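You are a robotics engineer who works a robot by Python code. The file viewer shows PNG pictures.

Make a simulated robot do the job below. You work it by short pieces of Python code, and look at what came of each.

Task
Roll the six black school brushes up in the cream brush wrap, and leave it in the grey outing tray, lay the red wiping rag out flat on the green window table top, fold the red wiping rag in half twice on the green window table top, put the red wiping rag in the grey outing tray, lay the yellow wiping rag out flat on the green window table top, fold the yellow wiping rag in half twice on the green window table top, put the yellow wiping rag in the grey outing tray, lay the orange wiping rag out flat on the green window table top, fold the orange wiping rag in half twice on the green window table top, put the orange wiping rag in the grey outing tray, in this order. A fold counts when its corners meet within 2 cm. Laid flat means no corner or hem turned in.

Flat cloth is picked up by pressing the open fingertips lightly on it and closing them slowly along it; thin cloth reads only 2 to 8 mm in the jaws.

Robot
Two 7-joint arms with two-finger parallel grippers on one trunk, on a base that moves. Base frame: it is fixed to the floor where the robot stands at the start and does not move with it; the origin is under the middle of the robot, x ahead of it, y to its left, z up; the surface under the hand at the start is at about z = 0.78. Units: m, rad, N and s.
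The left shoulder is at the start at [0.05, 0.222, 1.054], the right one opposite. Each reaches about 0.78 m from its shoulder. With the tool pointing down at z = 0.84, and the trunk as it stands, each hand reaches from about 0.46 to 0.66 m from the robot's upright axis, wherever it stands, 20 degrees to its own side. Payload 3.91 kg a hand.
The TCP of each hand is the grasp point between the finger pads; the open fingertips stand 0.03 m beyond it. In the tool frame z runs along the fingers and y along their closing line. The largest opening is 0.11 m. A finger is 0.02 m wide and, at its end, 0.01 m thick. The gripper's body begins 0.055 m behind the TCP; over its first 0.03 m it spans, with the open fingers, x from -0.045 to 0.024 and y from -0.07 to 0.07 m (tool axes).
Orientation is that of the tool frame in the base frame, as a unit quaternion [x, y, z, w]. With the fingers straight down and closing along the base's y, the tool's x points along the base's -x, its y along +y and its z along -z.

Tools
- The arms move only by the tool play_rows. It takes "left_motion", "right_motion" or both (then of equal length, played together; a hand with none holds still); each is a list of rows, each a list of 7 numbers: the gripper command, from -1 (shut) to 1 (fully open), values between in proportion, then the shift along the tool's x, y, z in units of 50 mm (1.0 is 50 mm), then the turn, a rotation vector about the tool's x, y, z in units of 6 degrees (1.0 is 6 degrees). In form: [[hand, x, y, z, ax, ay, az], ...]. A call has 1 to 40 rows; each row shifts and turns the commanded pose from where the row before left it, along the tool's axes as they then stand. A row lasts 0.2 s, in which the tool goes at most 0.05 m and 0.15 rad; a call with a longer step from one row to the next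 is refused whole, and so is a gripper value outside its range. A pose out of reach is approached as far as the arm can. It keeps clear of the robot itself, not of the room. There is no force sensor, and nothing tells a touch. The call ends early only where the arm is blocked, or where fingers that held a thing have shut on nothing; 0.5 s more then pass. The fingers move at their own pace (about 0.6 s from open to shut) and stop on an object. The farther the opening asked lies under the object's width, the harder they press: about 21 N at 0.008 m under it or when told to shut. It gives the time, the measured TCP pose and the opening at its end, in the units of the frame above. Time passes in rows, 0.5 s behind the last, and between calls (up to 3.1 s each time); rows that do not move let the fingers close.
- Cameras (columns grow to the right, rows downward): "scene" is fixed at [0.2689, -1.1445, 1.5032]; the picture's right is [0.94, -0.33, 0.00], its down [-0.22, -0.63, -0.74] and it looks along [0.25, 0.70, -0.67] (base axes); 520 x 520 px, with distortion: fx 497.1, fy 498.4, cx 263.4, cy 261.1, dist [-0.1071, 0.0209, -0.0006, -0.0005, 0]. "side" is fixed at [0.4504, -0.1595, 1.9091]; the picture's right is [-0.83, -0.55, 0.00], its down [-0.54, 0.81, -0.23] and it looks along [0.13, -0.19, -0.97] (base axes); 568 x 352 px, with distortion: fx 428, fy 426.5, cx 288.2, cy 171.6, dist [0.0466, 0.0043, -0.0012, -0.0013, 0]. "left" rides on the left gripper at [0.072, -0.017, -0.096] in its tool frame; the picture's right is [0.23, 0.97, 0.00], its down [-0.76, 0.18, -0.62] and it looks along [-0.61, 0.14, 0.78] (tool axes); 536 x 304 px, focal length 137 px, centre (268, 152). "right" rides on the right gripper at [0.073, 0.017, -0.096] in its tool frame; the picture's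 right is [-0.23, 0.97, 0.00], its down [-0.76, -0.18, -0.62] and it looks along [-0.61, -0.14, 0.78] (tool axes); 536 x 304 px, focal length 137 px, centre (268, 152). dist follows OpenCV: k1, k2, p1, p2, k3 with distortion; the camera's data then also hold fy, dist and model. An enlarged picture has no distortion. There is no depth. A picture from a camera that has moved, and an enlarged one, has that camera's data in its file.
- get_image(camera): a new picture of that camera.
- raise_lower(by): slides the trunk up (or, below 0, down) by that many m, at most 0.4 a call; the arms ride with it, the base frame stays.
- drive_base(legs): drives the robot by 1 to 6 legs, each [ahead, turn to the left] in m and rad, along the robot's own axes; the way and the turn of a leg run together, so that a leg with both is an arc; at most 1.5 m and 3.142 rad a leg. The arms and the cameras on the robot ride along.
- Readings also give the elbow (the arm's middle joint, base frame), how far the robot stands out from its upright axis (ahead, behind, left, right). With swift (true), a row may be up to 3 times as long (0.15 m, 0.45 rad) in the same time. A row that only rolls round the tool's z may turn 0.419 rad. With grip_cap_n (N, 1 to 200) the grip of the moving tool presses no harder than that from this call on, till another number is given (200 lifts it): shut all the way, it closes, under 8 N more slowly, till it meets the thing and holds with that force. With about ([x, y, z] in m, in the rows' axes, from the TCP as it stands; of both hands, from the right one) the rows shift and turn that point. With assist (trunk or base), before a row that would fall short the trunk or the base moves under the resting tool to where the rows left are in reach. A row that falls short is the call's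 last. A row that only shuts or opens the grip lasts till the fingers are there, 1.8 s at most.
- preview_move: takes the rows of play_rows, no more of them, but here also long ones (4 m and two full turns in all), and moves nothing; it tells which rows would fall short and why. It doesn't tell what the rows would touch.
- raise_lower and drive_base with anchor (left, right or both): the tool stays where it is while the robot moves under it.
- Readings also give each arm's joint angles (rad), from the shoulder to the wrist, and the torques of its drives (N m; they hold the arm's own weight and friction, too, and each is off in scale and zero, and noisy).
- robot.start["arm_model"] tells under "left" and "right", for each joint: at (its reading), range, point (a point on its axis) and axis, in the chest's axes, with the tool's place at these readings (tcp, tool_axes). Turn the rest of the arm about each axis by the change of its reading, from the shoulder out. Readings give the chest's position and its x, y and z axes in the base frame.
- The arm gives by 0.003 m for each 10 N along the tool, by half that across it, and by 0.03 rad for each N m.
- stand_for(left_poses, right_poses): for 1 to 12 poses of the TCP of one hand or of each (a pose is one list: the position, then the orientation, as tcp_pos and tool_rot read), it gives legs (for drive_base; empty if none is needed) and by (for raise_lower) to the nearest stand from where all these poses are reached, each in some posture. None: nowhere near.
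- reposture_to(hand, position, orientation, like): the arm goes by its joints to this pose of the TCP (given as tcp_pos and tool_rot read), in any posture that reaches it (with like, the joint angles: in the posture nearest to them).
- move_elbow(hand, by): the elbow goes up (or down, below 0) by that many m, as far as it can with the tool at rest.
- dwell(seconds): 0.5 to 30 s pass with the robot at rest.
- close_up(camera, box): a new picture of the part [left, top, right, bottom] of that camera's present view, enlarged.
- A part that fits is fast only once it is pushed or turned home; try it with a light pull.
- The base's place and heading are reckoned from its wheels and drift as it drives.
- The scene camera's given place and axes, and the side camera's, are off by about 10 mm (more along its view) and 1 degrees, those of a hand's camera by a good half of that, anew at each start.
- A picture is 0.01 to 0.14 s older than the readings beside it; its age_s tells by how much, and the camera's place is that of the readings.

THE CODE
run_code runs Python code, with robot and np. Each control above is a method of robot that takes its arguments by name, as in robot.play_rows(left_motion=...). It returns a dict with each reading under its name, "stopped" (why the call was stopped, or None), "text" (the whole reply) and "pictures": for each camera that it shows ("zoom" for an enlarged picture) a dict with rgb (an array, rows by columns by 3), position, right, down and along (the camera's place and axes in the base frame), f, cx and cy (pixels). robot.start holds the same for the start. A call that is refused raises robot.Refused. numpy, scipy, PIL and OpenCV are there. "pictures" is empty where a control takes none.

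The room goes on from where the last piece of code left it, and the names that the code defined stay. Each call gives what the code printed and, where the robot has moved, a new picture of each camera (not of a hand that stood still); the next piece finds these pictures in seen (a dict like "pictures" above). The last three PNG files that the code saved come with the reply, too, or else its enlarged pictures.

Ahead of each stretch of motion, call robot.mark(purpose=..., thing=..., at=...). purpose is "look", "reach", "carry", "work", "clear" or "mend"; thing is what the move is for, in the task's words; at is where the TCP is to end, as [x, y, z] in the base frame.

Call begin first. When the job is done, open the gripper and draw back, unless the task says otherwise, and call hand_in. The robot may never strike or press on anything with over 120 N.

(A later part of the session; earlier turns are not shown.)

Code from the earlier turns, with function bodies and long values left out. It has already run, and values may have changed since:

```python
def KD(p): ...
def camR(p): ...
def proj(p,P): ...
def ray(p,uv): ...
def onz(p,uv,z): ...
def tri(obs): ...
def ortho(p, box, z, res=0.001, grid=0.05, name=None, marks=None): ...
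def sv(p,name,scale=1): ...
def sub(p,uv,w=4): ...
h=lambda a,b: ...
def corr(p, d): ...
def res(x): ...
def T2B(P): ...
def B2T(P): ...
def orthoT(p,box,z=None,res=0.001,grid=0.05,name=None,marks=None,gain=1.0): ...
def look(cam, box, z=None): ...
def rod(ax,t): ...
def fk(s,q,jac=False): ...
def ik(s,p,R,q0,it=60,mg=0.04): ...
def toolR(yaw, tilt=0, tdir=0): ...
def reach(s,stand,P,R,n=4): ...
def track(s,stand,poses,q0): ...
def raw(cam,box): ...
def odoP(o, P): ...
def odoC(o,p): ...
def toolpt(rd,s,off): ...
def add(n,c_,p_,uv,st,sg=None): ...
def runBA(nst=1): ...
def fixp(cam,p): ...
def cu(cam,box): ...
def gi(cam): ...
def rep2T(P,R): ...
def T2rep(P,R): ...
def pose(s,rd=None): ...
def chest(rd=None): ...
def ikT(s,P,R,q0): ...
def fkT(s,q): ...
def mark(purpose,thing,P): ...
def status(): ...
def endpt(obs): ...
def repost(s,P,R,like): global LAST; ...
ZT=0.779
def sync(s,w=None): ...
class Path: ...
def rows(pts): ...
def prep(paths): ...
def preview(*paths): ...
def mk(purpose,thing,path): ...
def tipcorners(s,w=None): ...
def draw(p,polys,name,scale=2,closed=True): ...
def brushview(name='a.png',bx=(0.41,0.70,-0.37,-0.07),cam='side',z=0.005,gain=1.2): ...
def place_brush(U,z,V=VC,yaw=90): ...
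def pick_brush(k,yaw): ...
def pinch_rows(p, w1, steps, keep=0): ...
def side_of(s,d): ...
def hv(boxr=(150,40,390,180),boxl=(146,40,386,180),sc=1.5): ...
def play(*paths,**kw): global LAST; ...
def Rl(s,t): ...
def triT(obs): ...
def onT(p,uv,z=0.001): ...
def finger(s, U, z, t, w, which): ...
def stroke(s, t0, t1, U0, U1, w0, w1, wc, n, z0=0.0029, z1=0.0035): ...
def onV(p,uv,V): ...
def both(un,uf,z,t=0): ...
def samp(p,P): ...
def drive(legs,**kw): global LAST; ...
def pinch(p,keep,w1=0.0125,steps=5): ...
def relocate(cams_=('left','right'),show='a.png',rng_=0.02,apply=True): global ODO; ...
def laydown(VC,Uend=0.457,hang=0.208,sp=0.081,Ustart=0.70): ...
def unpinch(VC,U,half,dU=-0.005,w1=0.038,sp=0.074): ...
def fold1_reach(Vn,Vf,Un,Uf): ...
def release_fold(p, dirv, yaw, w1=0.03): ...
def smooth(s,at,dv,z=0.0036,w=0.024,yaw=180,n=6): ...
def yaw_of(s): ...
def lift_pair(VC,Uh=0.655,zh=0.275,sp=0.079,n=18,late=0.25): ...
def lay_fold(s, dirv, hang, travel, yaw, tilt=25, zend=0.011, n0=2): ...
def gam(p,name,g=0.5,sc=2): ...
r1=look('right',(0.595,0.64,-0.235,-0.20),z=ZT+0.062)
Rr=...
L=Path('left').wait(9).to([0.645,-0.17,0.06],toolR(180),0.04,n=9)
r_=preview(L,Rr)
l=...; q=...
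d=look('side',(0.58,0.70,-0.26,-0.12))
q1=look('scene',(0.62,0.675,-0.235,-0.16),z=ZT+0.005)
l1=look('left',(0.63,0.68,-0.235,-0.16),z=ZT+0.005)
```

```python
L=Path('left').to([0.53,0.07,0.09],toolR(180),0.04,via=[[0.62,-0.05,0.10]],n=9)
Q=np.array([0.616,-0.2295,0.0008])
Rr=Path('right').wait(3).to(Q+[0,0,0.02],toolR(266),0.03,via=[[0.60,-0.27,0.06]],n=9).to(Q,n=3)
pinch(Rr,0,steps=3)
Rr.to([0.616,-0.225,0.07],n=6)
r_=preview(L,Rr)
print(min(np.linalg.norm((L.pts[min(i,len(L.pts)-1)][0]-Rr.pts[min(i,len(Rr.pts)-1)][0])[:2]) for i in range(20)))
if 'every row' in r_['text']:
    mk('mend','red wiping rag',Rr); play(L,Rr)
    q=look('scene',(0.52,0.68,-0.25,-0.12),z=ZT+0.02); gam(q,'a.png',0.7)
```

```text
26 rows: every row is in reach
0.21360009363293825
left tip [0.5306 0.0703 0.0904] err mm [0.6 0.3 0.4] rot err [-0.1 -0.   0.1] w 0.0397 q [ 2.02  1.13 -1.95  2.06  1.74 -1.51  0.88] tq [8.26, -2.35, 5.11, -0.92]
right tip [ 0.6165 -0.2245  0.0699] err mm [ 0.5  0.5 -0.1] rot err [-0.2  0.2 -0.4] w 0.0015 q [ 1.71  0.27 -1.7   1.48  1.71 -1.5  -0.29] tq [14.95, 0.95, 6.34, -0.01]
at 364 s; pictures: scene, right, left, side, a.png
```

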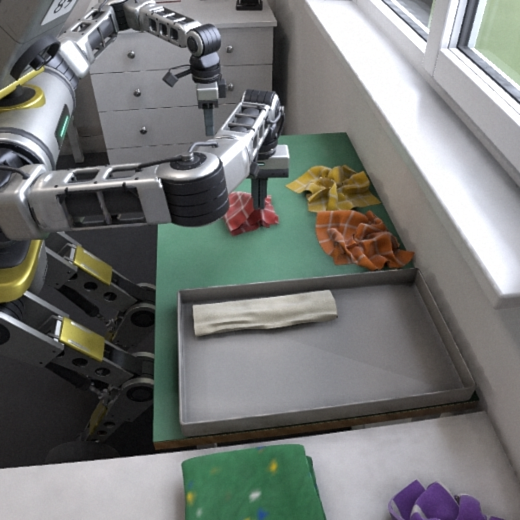

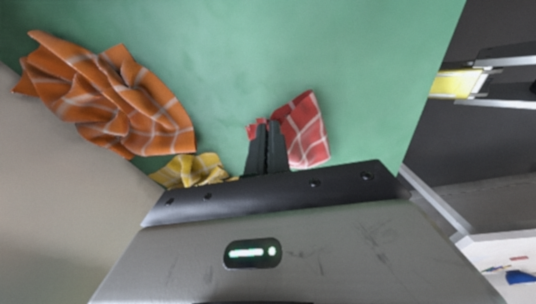

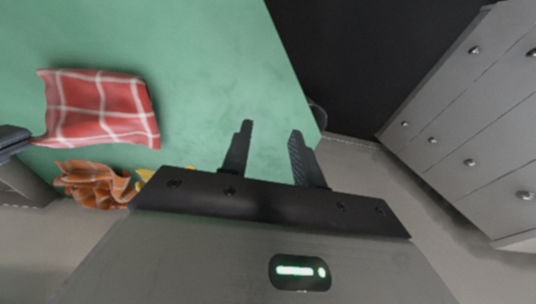

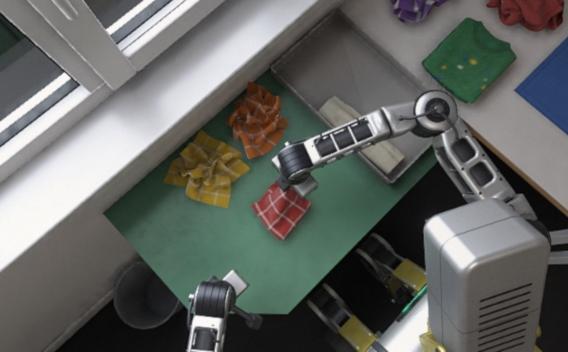

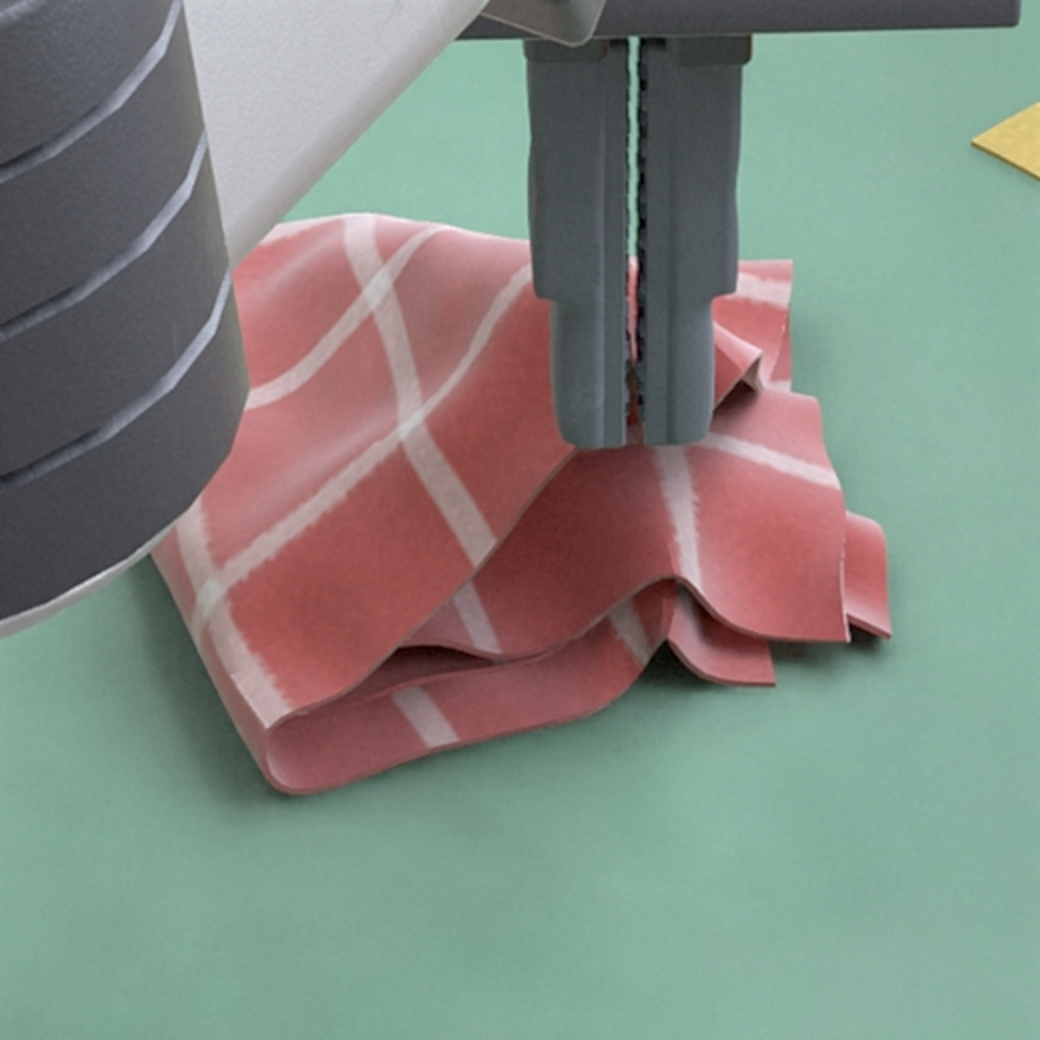

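```python
p=Path('right').to([0.59,-0.13,0.335],toolR(215,12,40),via=[[0.60,-0.19,0.22]],n=15)
r_=preview(p)
if 'every row' in r_['text']:
    mk('mend','red wiping rag',p); play(p)
    q=look('scene',(0.42,0.76,-0.22,-0.04),z=ZT+0.17); gam(q,'a.png',0.7)
```

```text
15 rows: every row is in reach
right tip [ 0.5992 -0.1722  0.2391] err mm [  9.2 -42.2 -95.9] rot err [-4.6  2.  20.2] w 0.0 q [ 2.01  0.17 -1.53  1.36  1.92 -1.64  0.28] tq [13.09, 1.61, 5.62, -1.45]
STOPPED stopped in row 10 (right hand): the held thing left the tool; the commanded pose is now the measured one time_s: 369.4
left_tcp_pos: [0.528, -0.0473, 0.8994]
left_tool_rot: [0.104, 0.995, -0.001, 0.0]
left_grip_width: 0.0397
left_joint angles: [2.018, 1.133, -1.953, 2.059, 1.747, -1.508, 0.881]
left_joint torques: [8.38, -2.67, 5.11, -0.75, -0.18, 0.04, -0.16]
left_elbow: [0.377, 0.198, 1.104]
right_tcp_pos: [0.5414, -0.3014, 1.0479]
right_tool_rot: [-0.368, 0.928, 0.017, 0.062]
right_grip_width: 0.0
right_joint angles: [2.007, 0.166, -1.534, 1.36, 1.925, -1.641, 0.276]
right_joint torques: [13.09, 1.61, 5.62, -1.45, -0.19, 0.09, 0.12]
right_elbow: [0.363, -0.549, 1.175]
right joints allow a turn about the tool's z of: [3.142, -3.316]
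trunk travel left (down, up): [-0.291, 0.192]
robot x, y, heading: [0.1009, -0.2376, -0.202]
stands out: [0.5, 0.29, 0.55, 0.31]
chest position: [0.1013, -0.2387, 1.0487]
chest axes: [[0.9796, -0.2009, 0.0002], [0.2009, 0.9796, -0.0002], [-0.0001, 0.0002, 1.0]]
stopped in row 10 (right hand): the held thing left the tool; the commanded pose is now the measured one
at 369 s; pictures: scene, right, side, a.png
```

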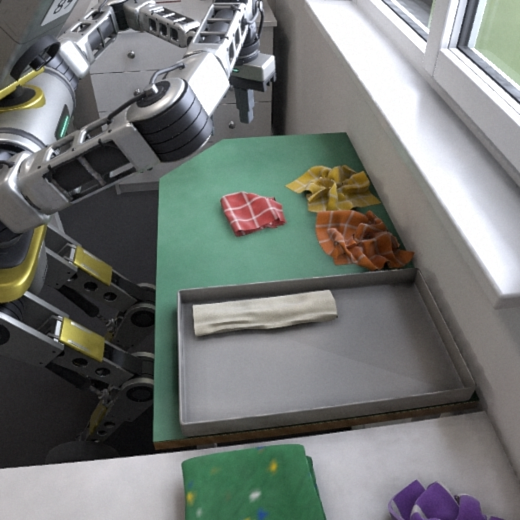

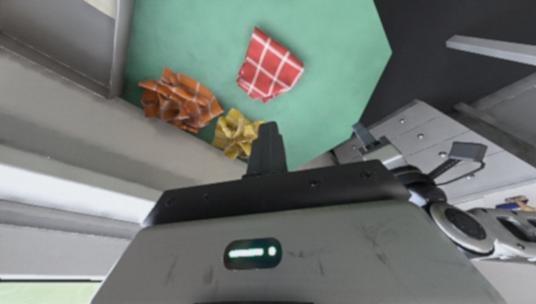

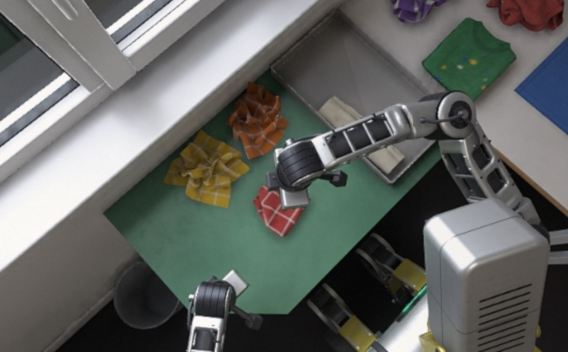

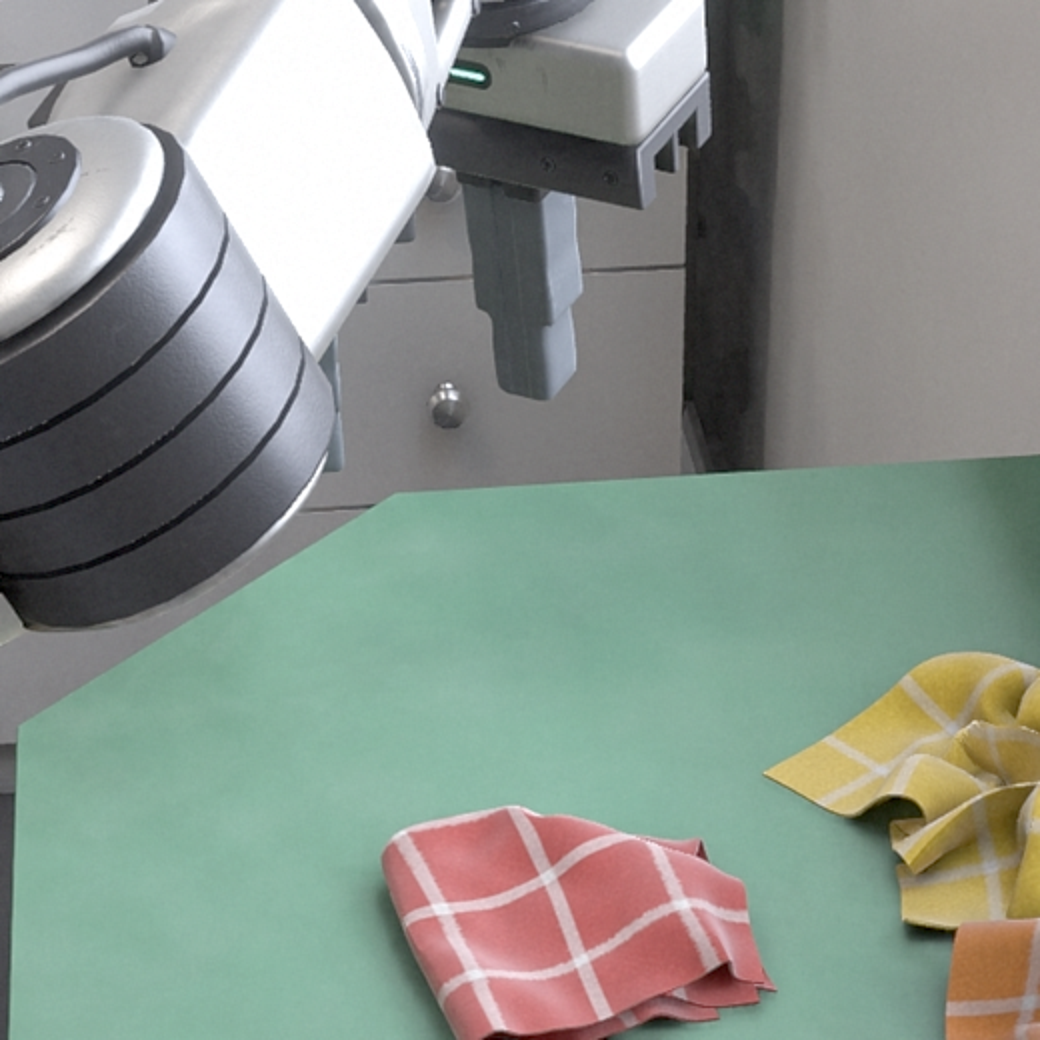

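```python
q=look('scene',(0.52,0.70,-0.26,-0.10),z=ZT+0.01); gam(q,'a.png',0.7)
r=look('right',(0.52,0.70,-0.26,-0.09),z=ZT+0.01); orthoT(r,(0.52,0.70,-0.26,-0.08),z=ZT+0.01,res=0.0002,grid=0.02,name='b.png')
l=look('left',(0.52,0.70,-0.26,-0.10),z=ZT+0.01); gam(l,'c.png',0.7)
```

```text
at 369 s; pictures: a.png, b.png, c.png
```

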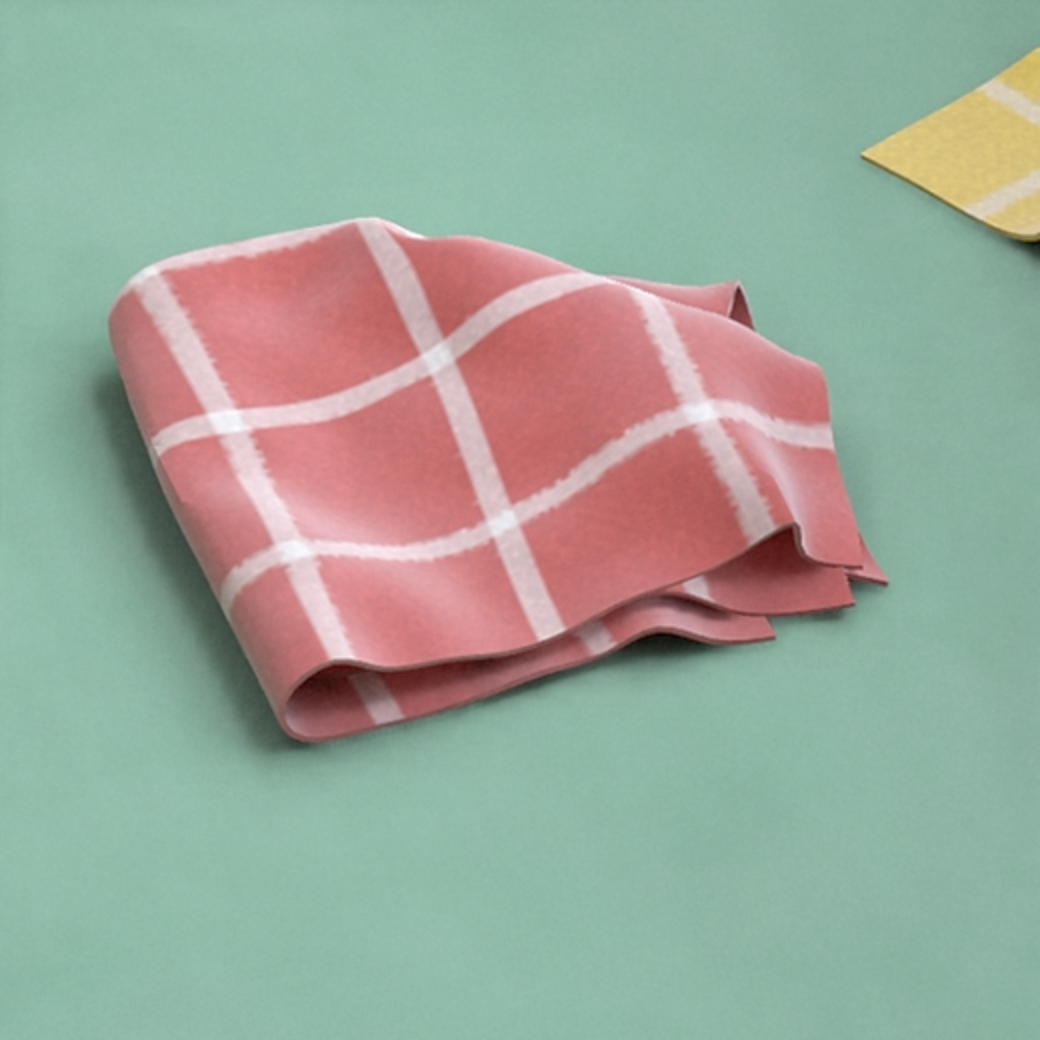

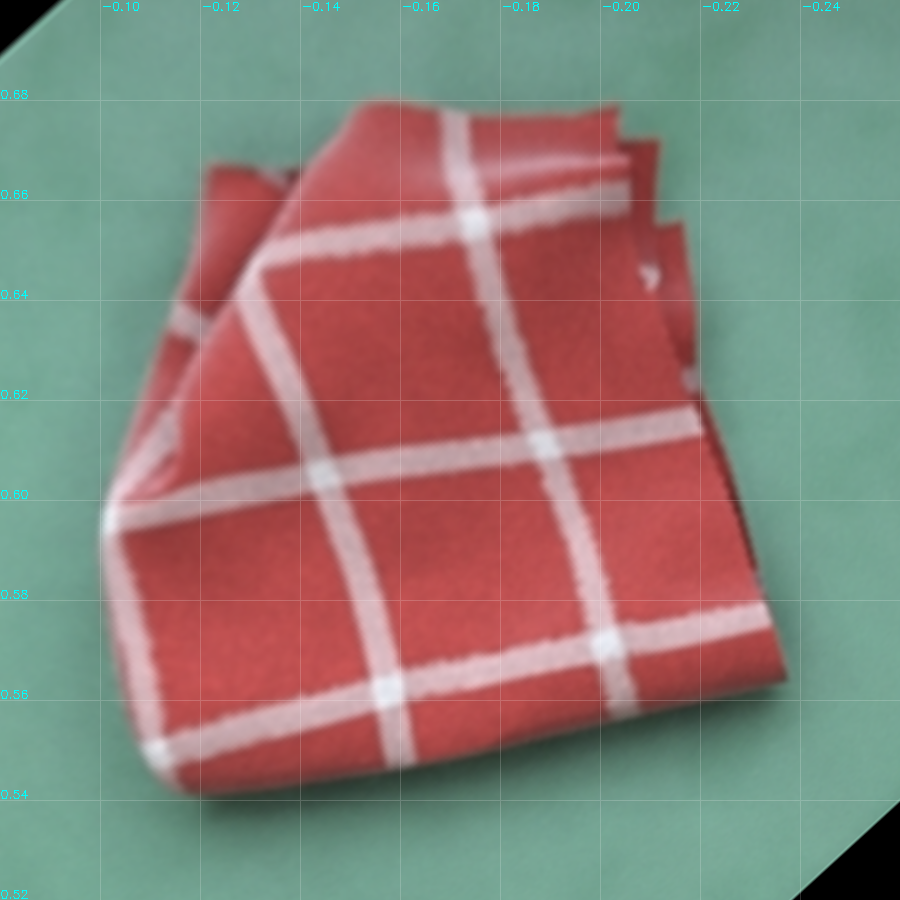

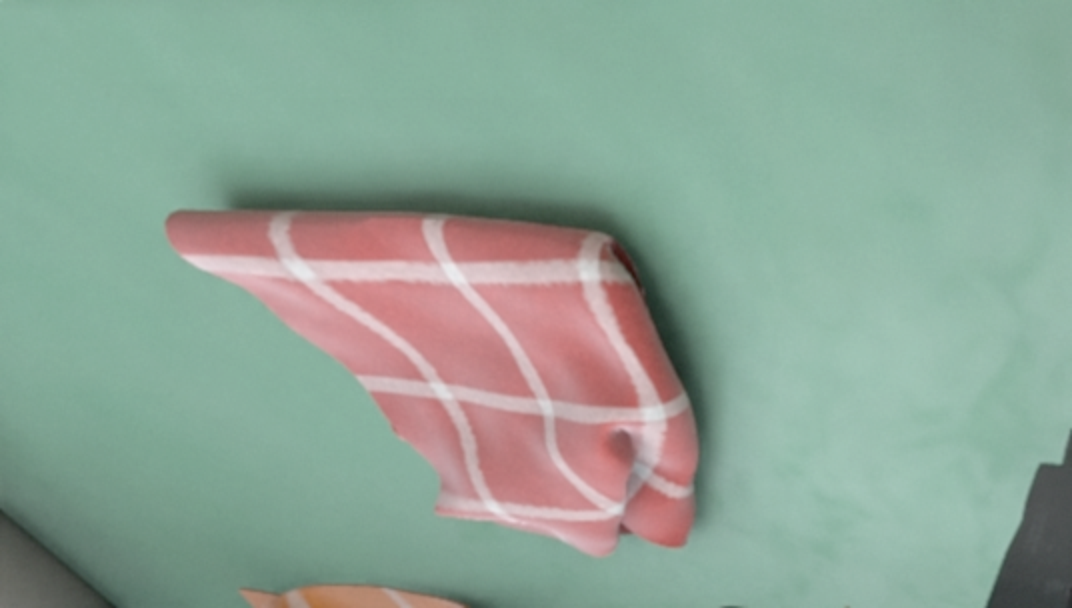

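```python
def unortho(p,box,z,res,px,py):
    return proj(p,T2B([[box[1]-py*res,box[3]-px*res,ZT+z]]))[0]
bx=(0.52,0.70,-0.26,-0.08)
f=lambda px,py: unortho(r,bx,0.01,0.0002,px,py)
print('Tf',triT([(q,h(862,567)),(r,f(621,104))]))
print('ridge end',triT([(q,h(795,524)),(r,f(630,160))]))
print('stripe end',triT([(q,h(760,535)),(r,f(631,197))]))
print('cross',triT([(q,h(703,412)),(r,f(474,222))]))
print('far stripe',triT([(q,h(832,437)),(r,f(455,111))]))
print('stripe2 end',triT([(q,h(552,635)),(r,f(700,420))]))
print('Bf',triT([(q,h(854,604)),(r,f(660,139))]))
print('Tn',triT([(q,h(775,638)),(r,f(683,221))]))
print('Bf hump',triT([(q,h(700,592)),(r,f(655,275))]))
print('Ro',triT([(q,h(285,715)),(r,f(788,680))]))
```

```text
Tf (array([ 0.6781, -0.2043,  0.0085]), array([0.0016, 0.0016]))
ridge end (array([ 0.6633, -0.207 ,  0.0216]), array([0.0002, 0.0002]))
stripe end (array([ 0.6568, -0.2071,  0.0197]), array([0.0003, 0.0003]))
cross (array([ 0.6499, -0.1777,  0.0265]), array([0., 0.]))
far stripe (array([ 0.6761, -0.1717,  0.0136]), array([0.0002, 0.0002]))
stripe2 end (array([ 0.6159, -0.22  ,  0.0101]), array([0., 0.]))
Bf (array([ 0.6742, -0.2116,  0.0049]), array([0., 0.]))
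Tn (array([ 0.6586, -0.2162,  0.0019]), array([0., 0.]))
Bf hump (array([ 0.6449, -0.211 ,  0.0102]), array([0., 0.]))
Ro (array([ 0.5643, -0.2376,  0.0108]), array([0.0004, 0.0004]))
at 369 s; pictures: none, as the robot has not moved
```

```python
sync('right',0.0)
Q=np.array([0.6505,-0.194,0.0095])
p=Path('right').to(Q+[0,0,0.02],toolR(275),0.042,via=[Q+[-0.01,0,0.10]],n=10).to(Q,n=3).wait(1)
pinch(p,0)
p.to([0.645,-0.19,0.075],n=6)
r_=preview(p)
if 'every row' in r_['text']:
    mk('mend','red wiping rag',p); play(p)
    q=look('scene',(0.53,0.71,-0.25,-0.12),z=ZT+0.03); gam(q,'a.png',0.7)
```

```text
27 rows: every row is in reach
right tip [ 0.6451 -0.1901  0.0755] err mm [ 0.1 -0.1  0.5] rot err [-0.2 -0.  -0.2] w 0.0028 q [ 1.7   0.11 -1.69  1.23  1.73 -1.52 -0.54] tq [15.05, 0.26, 5.97, -0.28]
at 381 s; pictures: scene, right, side, a.png
```

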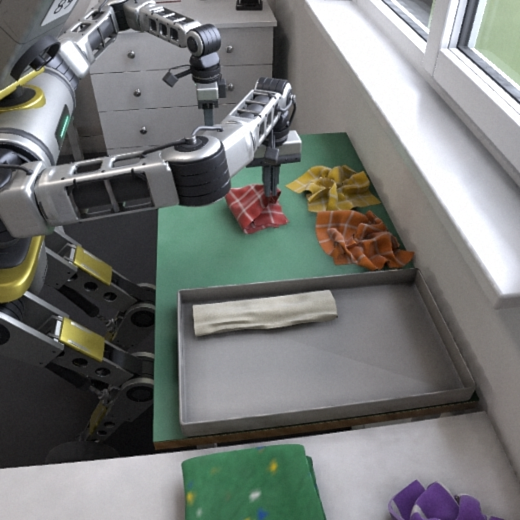

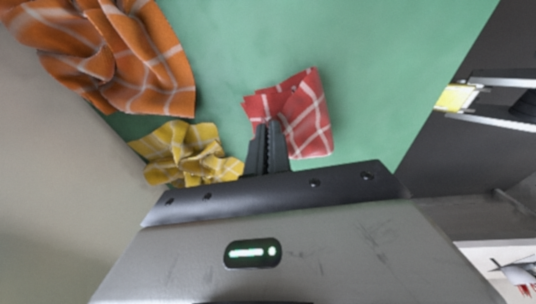

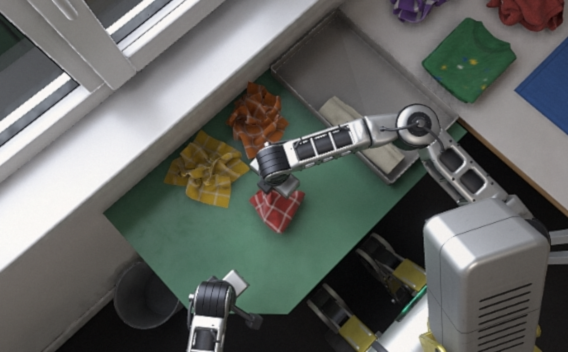

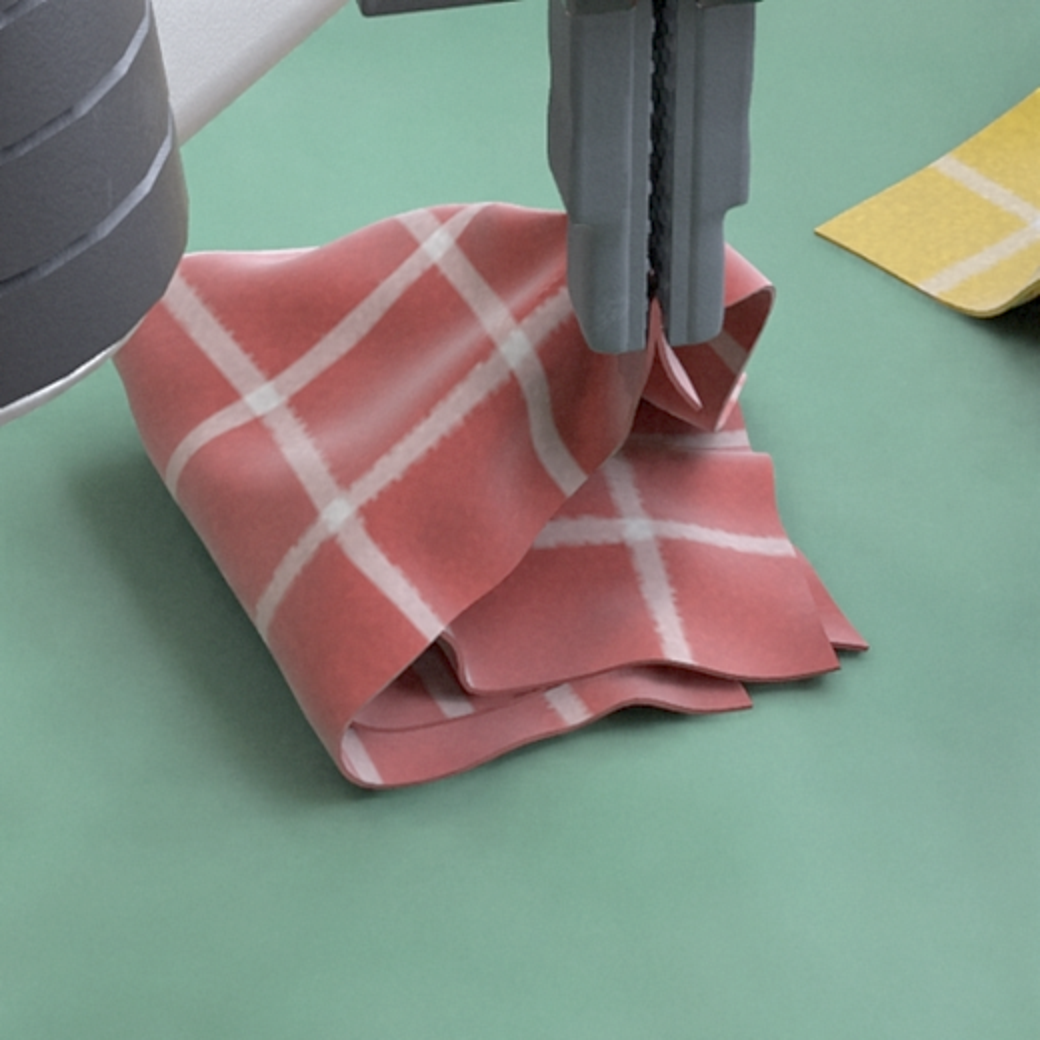

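```python
p=Path('right').to([0.59,-0.13,0.335],toolR(215,12,40),via=[[0.62,-0.17,0.22]],n=15)
r_=preview(p)
if 'every row' in r_['text']:
    mk('mend','red wiping rag',p); play(p)
    q=look('scene',(0.42,0.76,-0.22,-0.04),z=ZT+0.17); gam(q,'a.png',0.7)
```

```text
15 rows: every row is in reach
right tip [ 0.5897 -0.1299  0.3351] err mm [-0.3  0.1  0.1] rot err [0.1 0.2 0.3] w 0.0028 q [ 2.18 -0.   -1.46  1.08  1.99 -1.74  0.58] tq [12.05, 3.81, 5.12, -1.77]
at 385 s; pictures: scene, right, side, a.png
```

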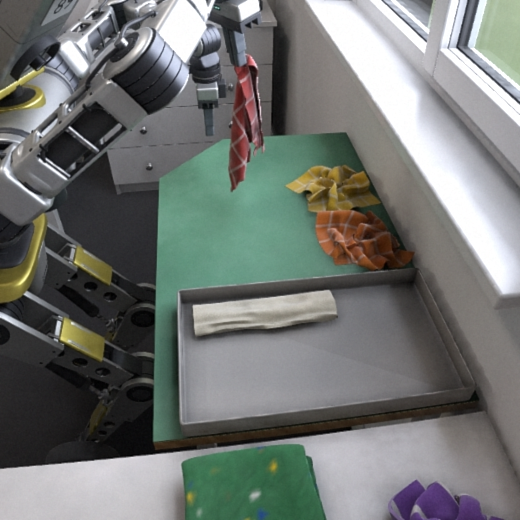

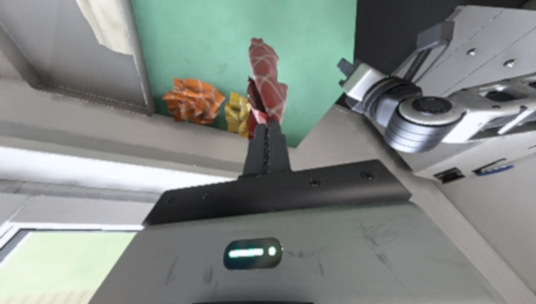

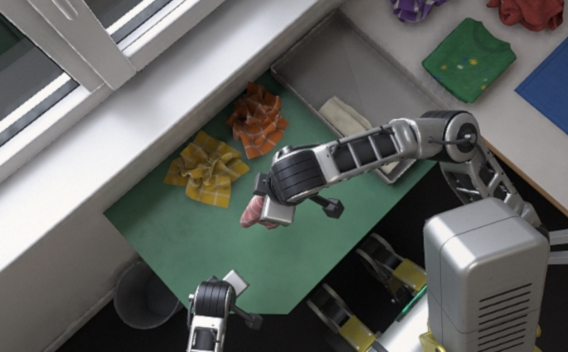

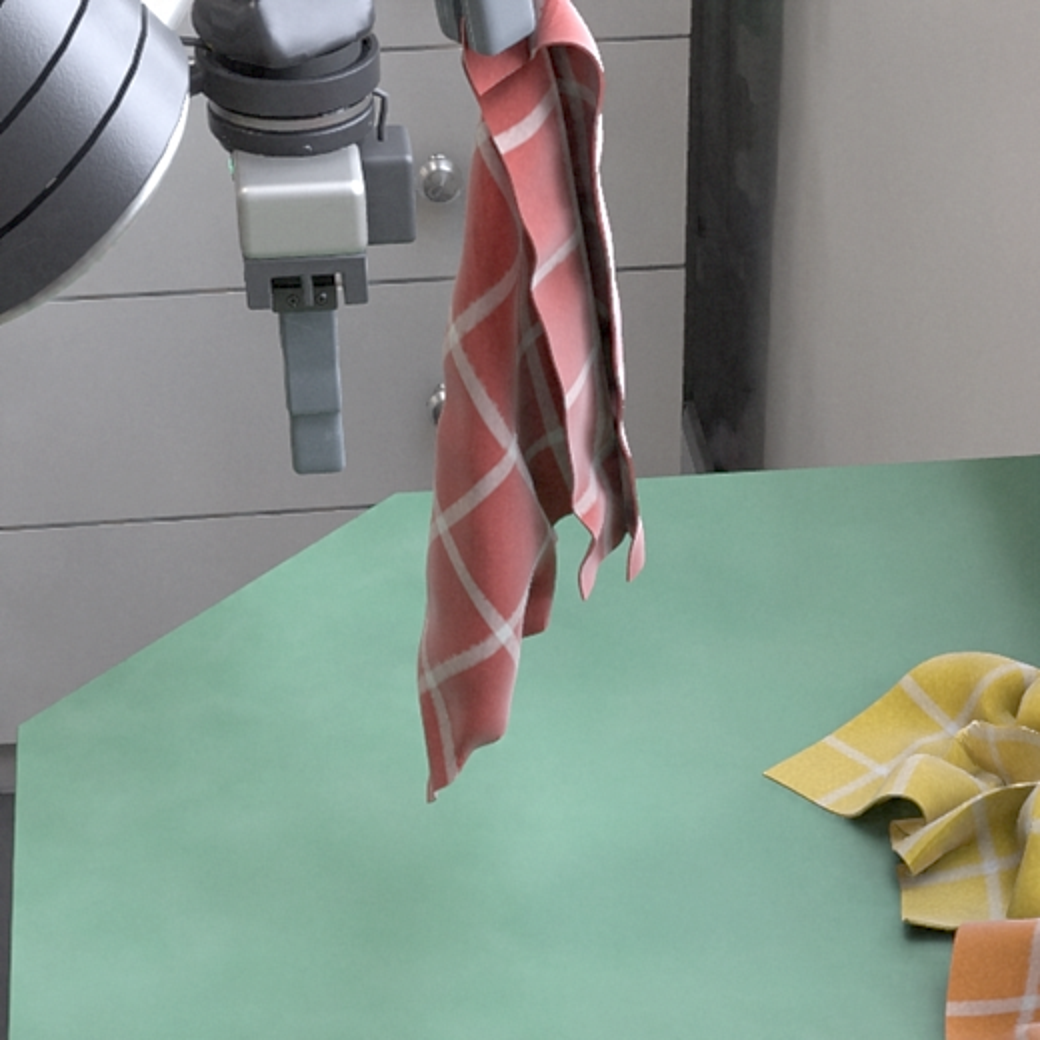

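```python
q=look('scene',(0.54,0.68,-0.17,-0.08),z=ZT+0.13); gam(q,'a.png',0.7)
r=look('right',(0.54,0.68,-0.20,-0.06),z=ZT+0.13); gam(r,'b.png',0.6)
l=gi('left'); sv(l,'c.png',2)
```

```text
at 387 s; pictures: a.png, b.png, c.png
```

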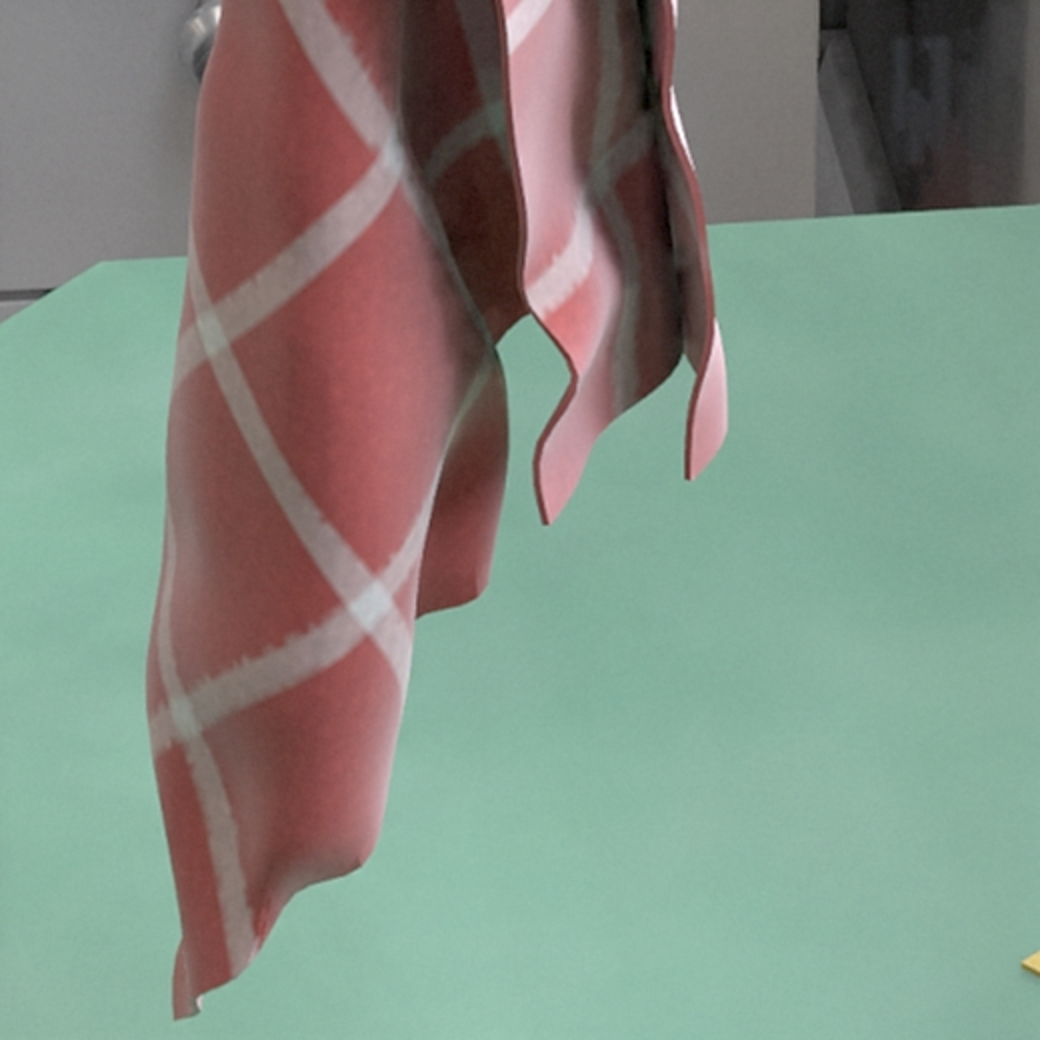

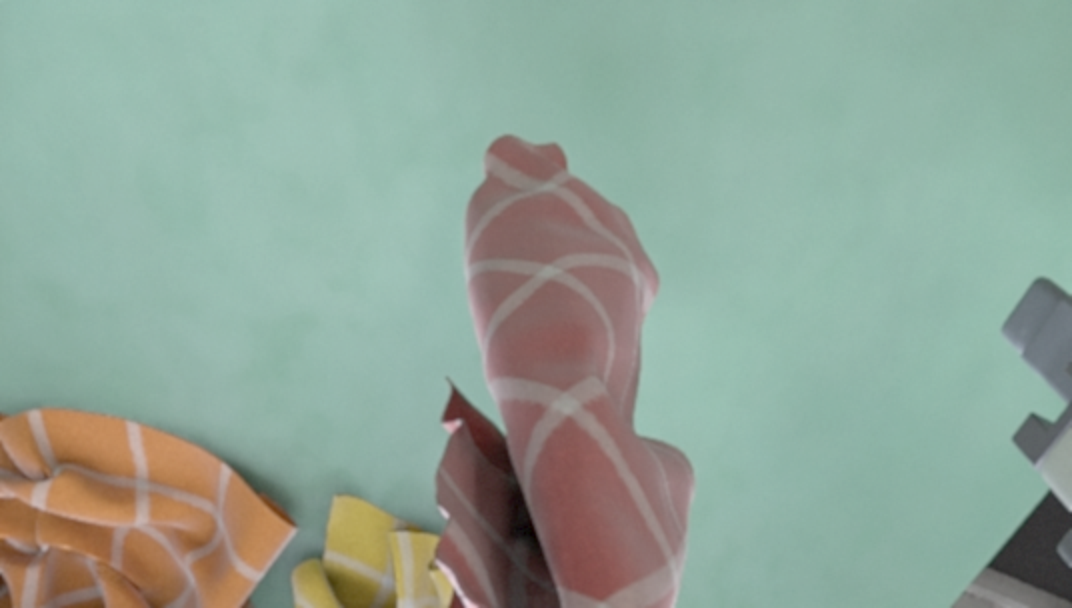

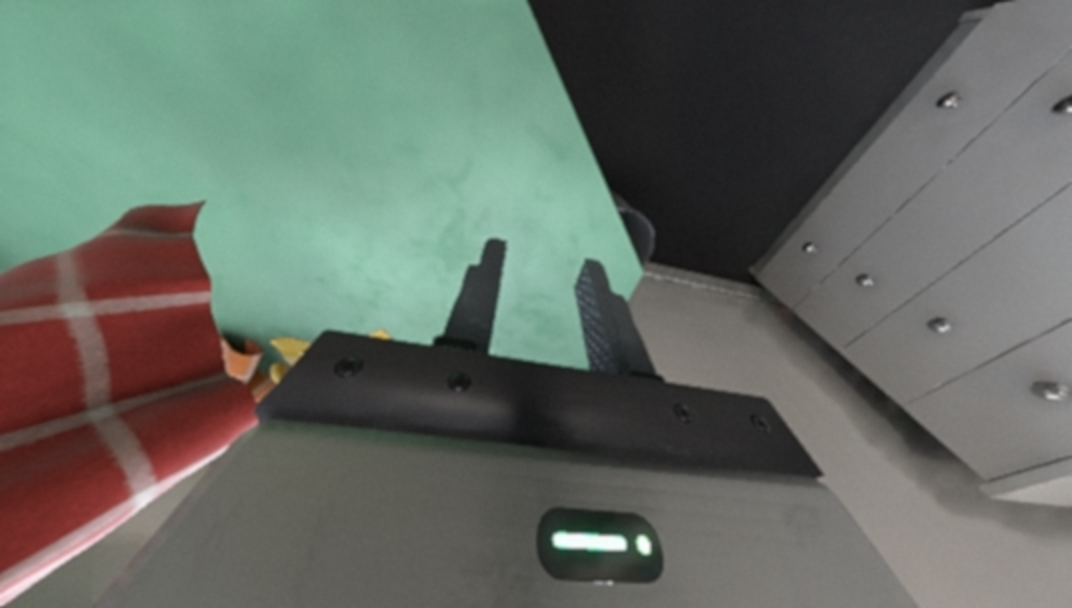

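```python
print('Tn',triT([(q,h(545,524)),(r,h(447,378))]))
print('Tn kink',triT([(q,h(527,303)),(r,h(447,425))]))
print('Bn',triT([(q,h(175,1019)),(l,h(205,202))]))
Rr=Path('right').to([0.635,-0.19,0.32],toolR(128,12,25),n=13)
L=Path('left').to([0.545,-0.15,0.15],toolR(180,50,0),0.02,via=[[0.50,-0.02,0.15]],n=13)
r_=preview(L,Rr)
```

```text
Tn (array([ 0.6124, -0.1526,  0.1453]), array([0., 0.]))
Tn kink (array([ 0.6111, -0.1518,  0.1802]), array([0.0009, 0.0009]))
Bn (array([ 0.5585, -0.1311,  0.0504]), array([0.0004, 0.0004]))
14 rows: every row is in reach
at 387 s; pictures: scene, side
```

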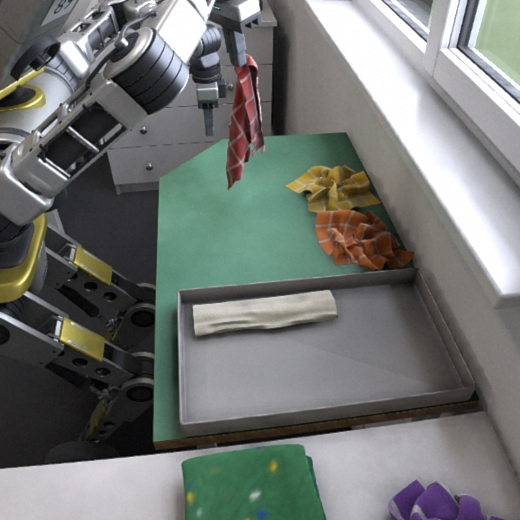

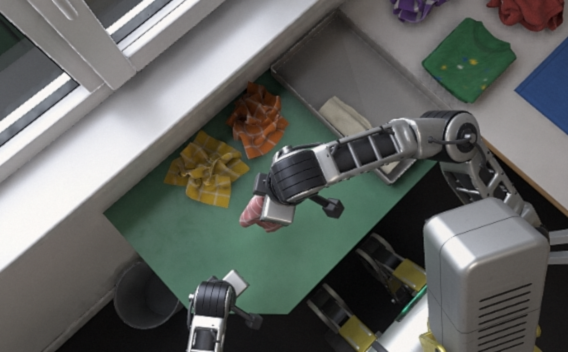

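```python
Rr=Path('right').to([0.645,-0.19,0.315],toolR(128,8,0),n=15)
L=Path('left').wait(2).to([0.57,-0.205,0.155],toolR(180,50,0),0.018,via=[[0.50,-0.06,0.15]],n=13).wait(3)
r_=preview(L,Rr)
if 'every row' in r_['text']:
    mk('mend','red wiping rag',L); play(L,Rr)
    q=look('scene',(0.55,0.70,-0.25,-0.16),z=ZT+0.14); gam(q,'a.png',0.7)
    l=look('left',(0.58,0.70,-0.27,-0.13),z=ZT+0.14); gam(l,'b.png',0.6)
    r=look('right',(0.56,0.70,-0.27,-0.13),z=ZT+0.14); gam(r,'c.png',0.6)
```

```text
18 rows: every row is in reach
left tip [ 0.5714 -0.2045  0.1557] err mm [1.4 0.5 0.7] rot err [-0.   0.2  0.1] w 0.0198 q [ 2.09  0.18 -1.86  2.2   1.08 -1.5   2.08] tq [9.4, 2.5, 4.57, -1.79]
right tip [ 0.6451 -0.1902  0.3148] err mm [ 0.1 -0.2 -0.2] rot err [ 0.3 -0.2  0.3] w 0.0031 q [ 2.21  0.01 -1.71  0.94  2.05 -1.76  1.85] tq [13.13, 3.41, 4.05, -2.3]
at 392 s; pictures: scene, right, left, side, a.png, b.png, c.png
```

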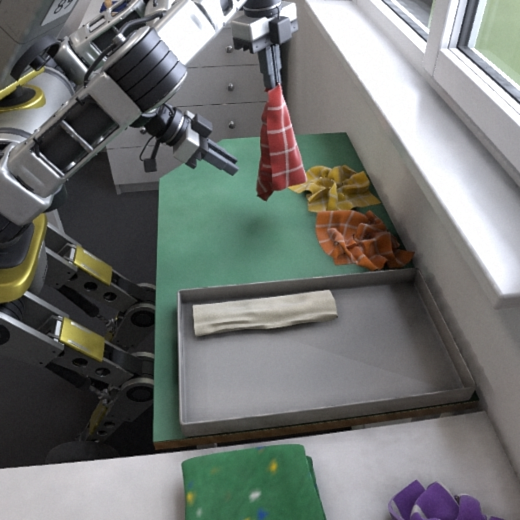

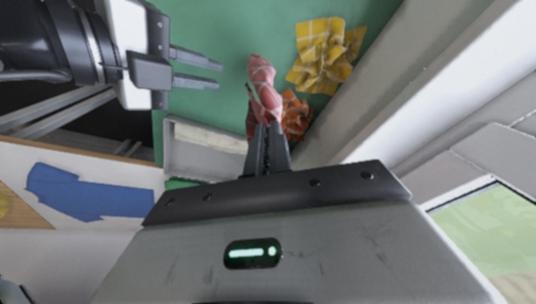

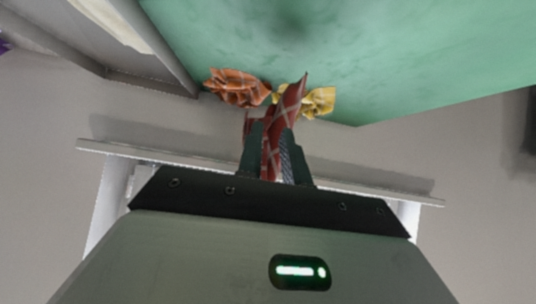

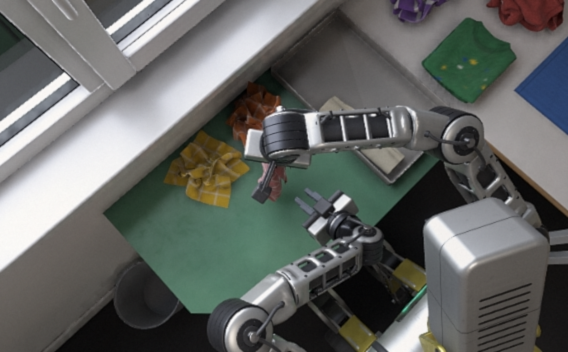

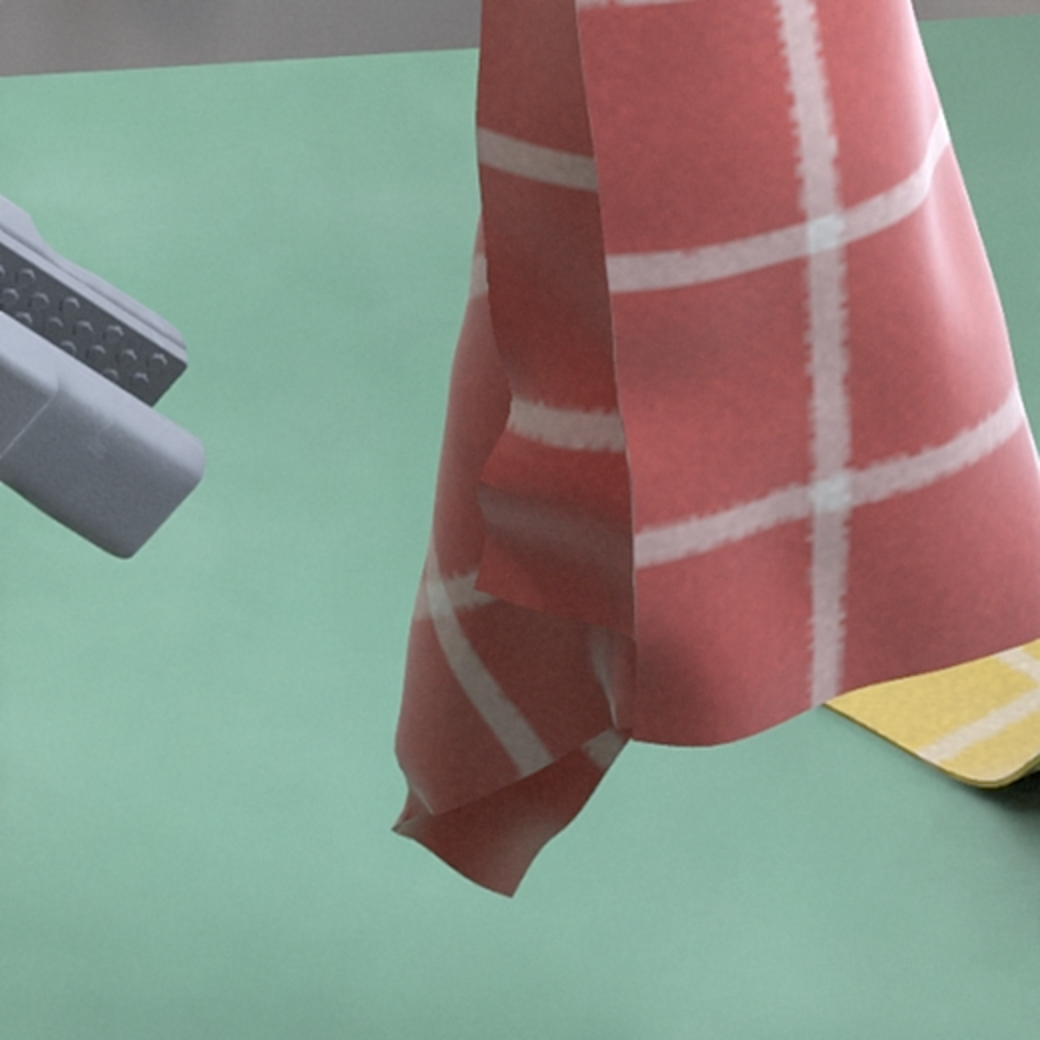

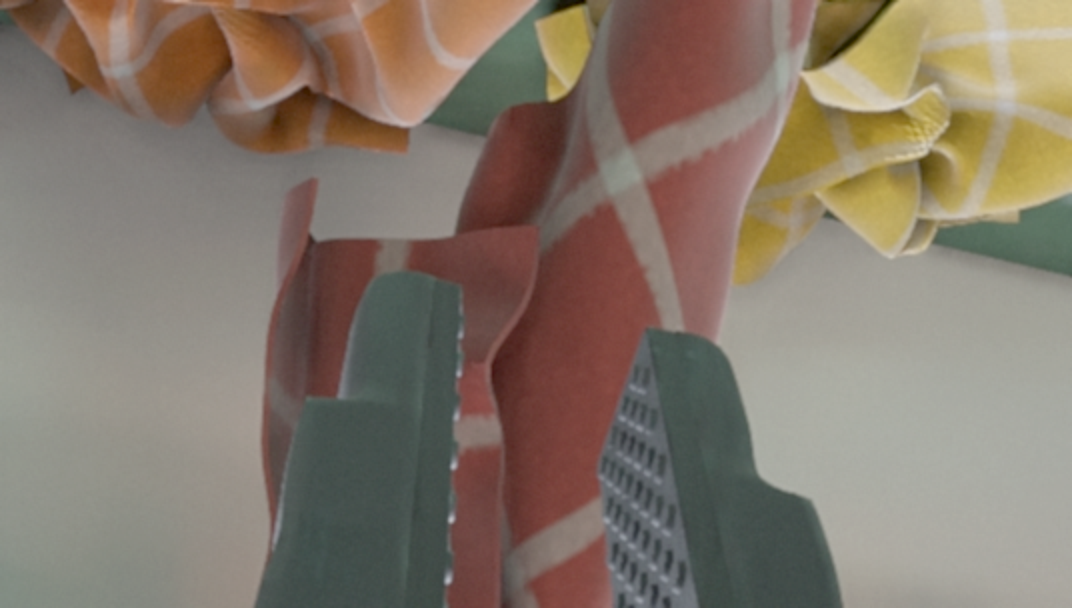

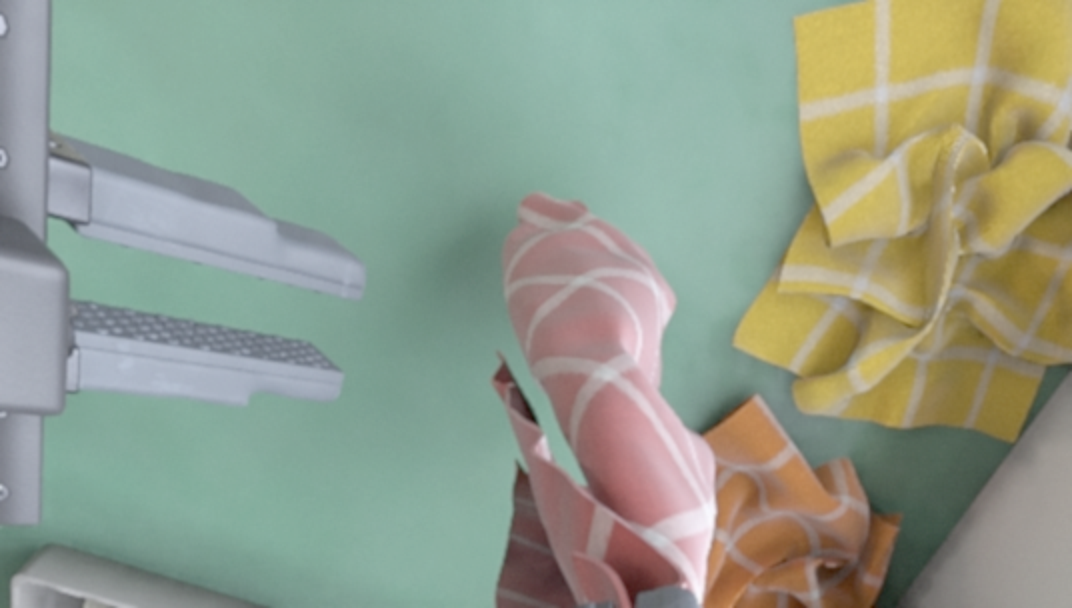

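```python
print('Tn',triT([(q,h(477,590)),(l,h(536,228)),(r,h(499,352))]))
print('kink',triT([(q,h(480,483)),(l,h(491,365))]))
print('stripe',triT([(q,h(511,414)),(l,h(499,432))]))
print('Bf',triT([(q,h(632,738)),(l,h(314,179)),(r,h(517,462))]))
X=triT([(q,h(477,590)),(l,h(536,228))])[0]
print('hem pts',onT(q,h(560,612),X[2]),onT(q,h(633,635),X[2]),onT(l,h(457,236),X[2]),onT(l,h(390,243),X[2]))
print('flute',triT([(q,h(432,590)),(r,h(527,357))]))
q_=look('scene',(0.55,0.70,-0.25,-0.16),z=ZT+0.14); print(np.abs(q_['rgb'].astype(int)-q['rgb']).mean())
d=look('side',(0.58,0.70,-0.26,-0.14),z=ZT+0.13); orthoT(d,(0.56,0.70,-0.27,-0.13),z=ZT+0.13,res=0.0002,grid=0.01,name='c.png')
```

```text
Tn (array([ 0.6215, -0.2002,  0.1225]), array([0.0003, 0.0003, 0.0004]))
kink (array([ 0.6214, -0.2033,  0.1449]), array([0.0003, 0.0003]))
stripe (array([ 0.6266, -0.1995,  0.1544]), array([0.0002, 0.0002]))
Bf (array([ 0.6413, -0.2363,  0.1174]), array([0.0009, 0.0009, 0.0007]))
hem pts [ 0.6336 -0.2072  0.1224] [ 0.6441 -0.2147  0.1224] [ 0.6349 -0.2113  0.1224] [ 0.6484 -0.2219  0.1224]
flute (array([ 0.623 , -0.1976,  0.1224]), array([0.0085, 0.0085]))
5.902503698224852
at 392 s; pictures: c.png
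```

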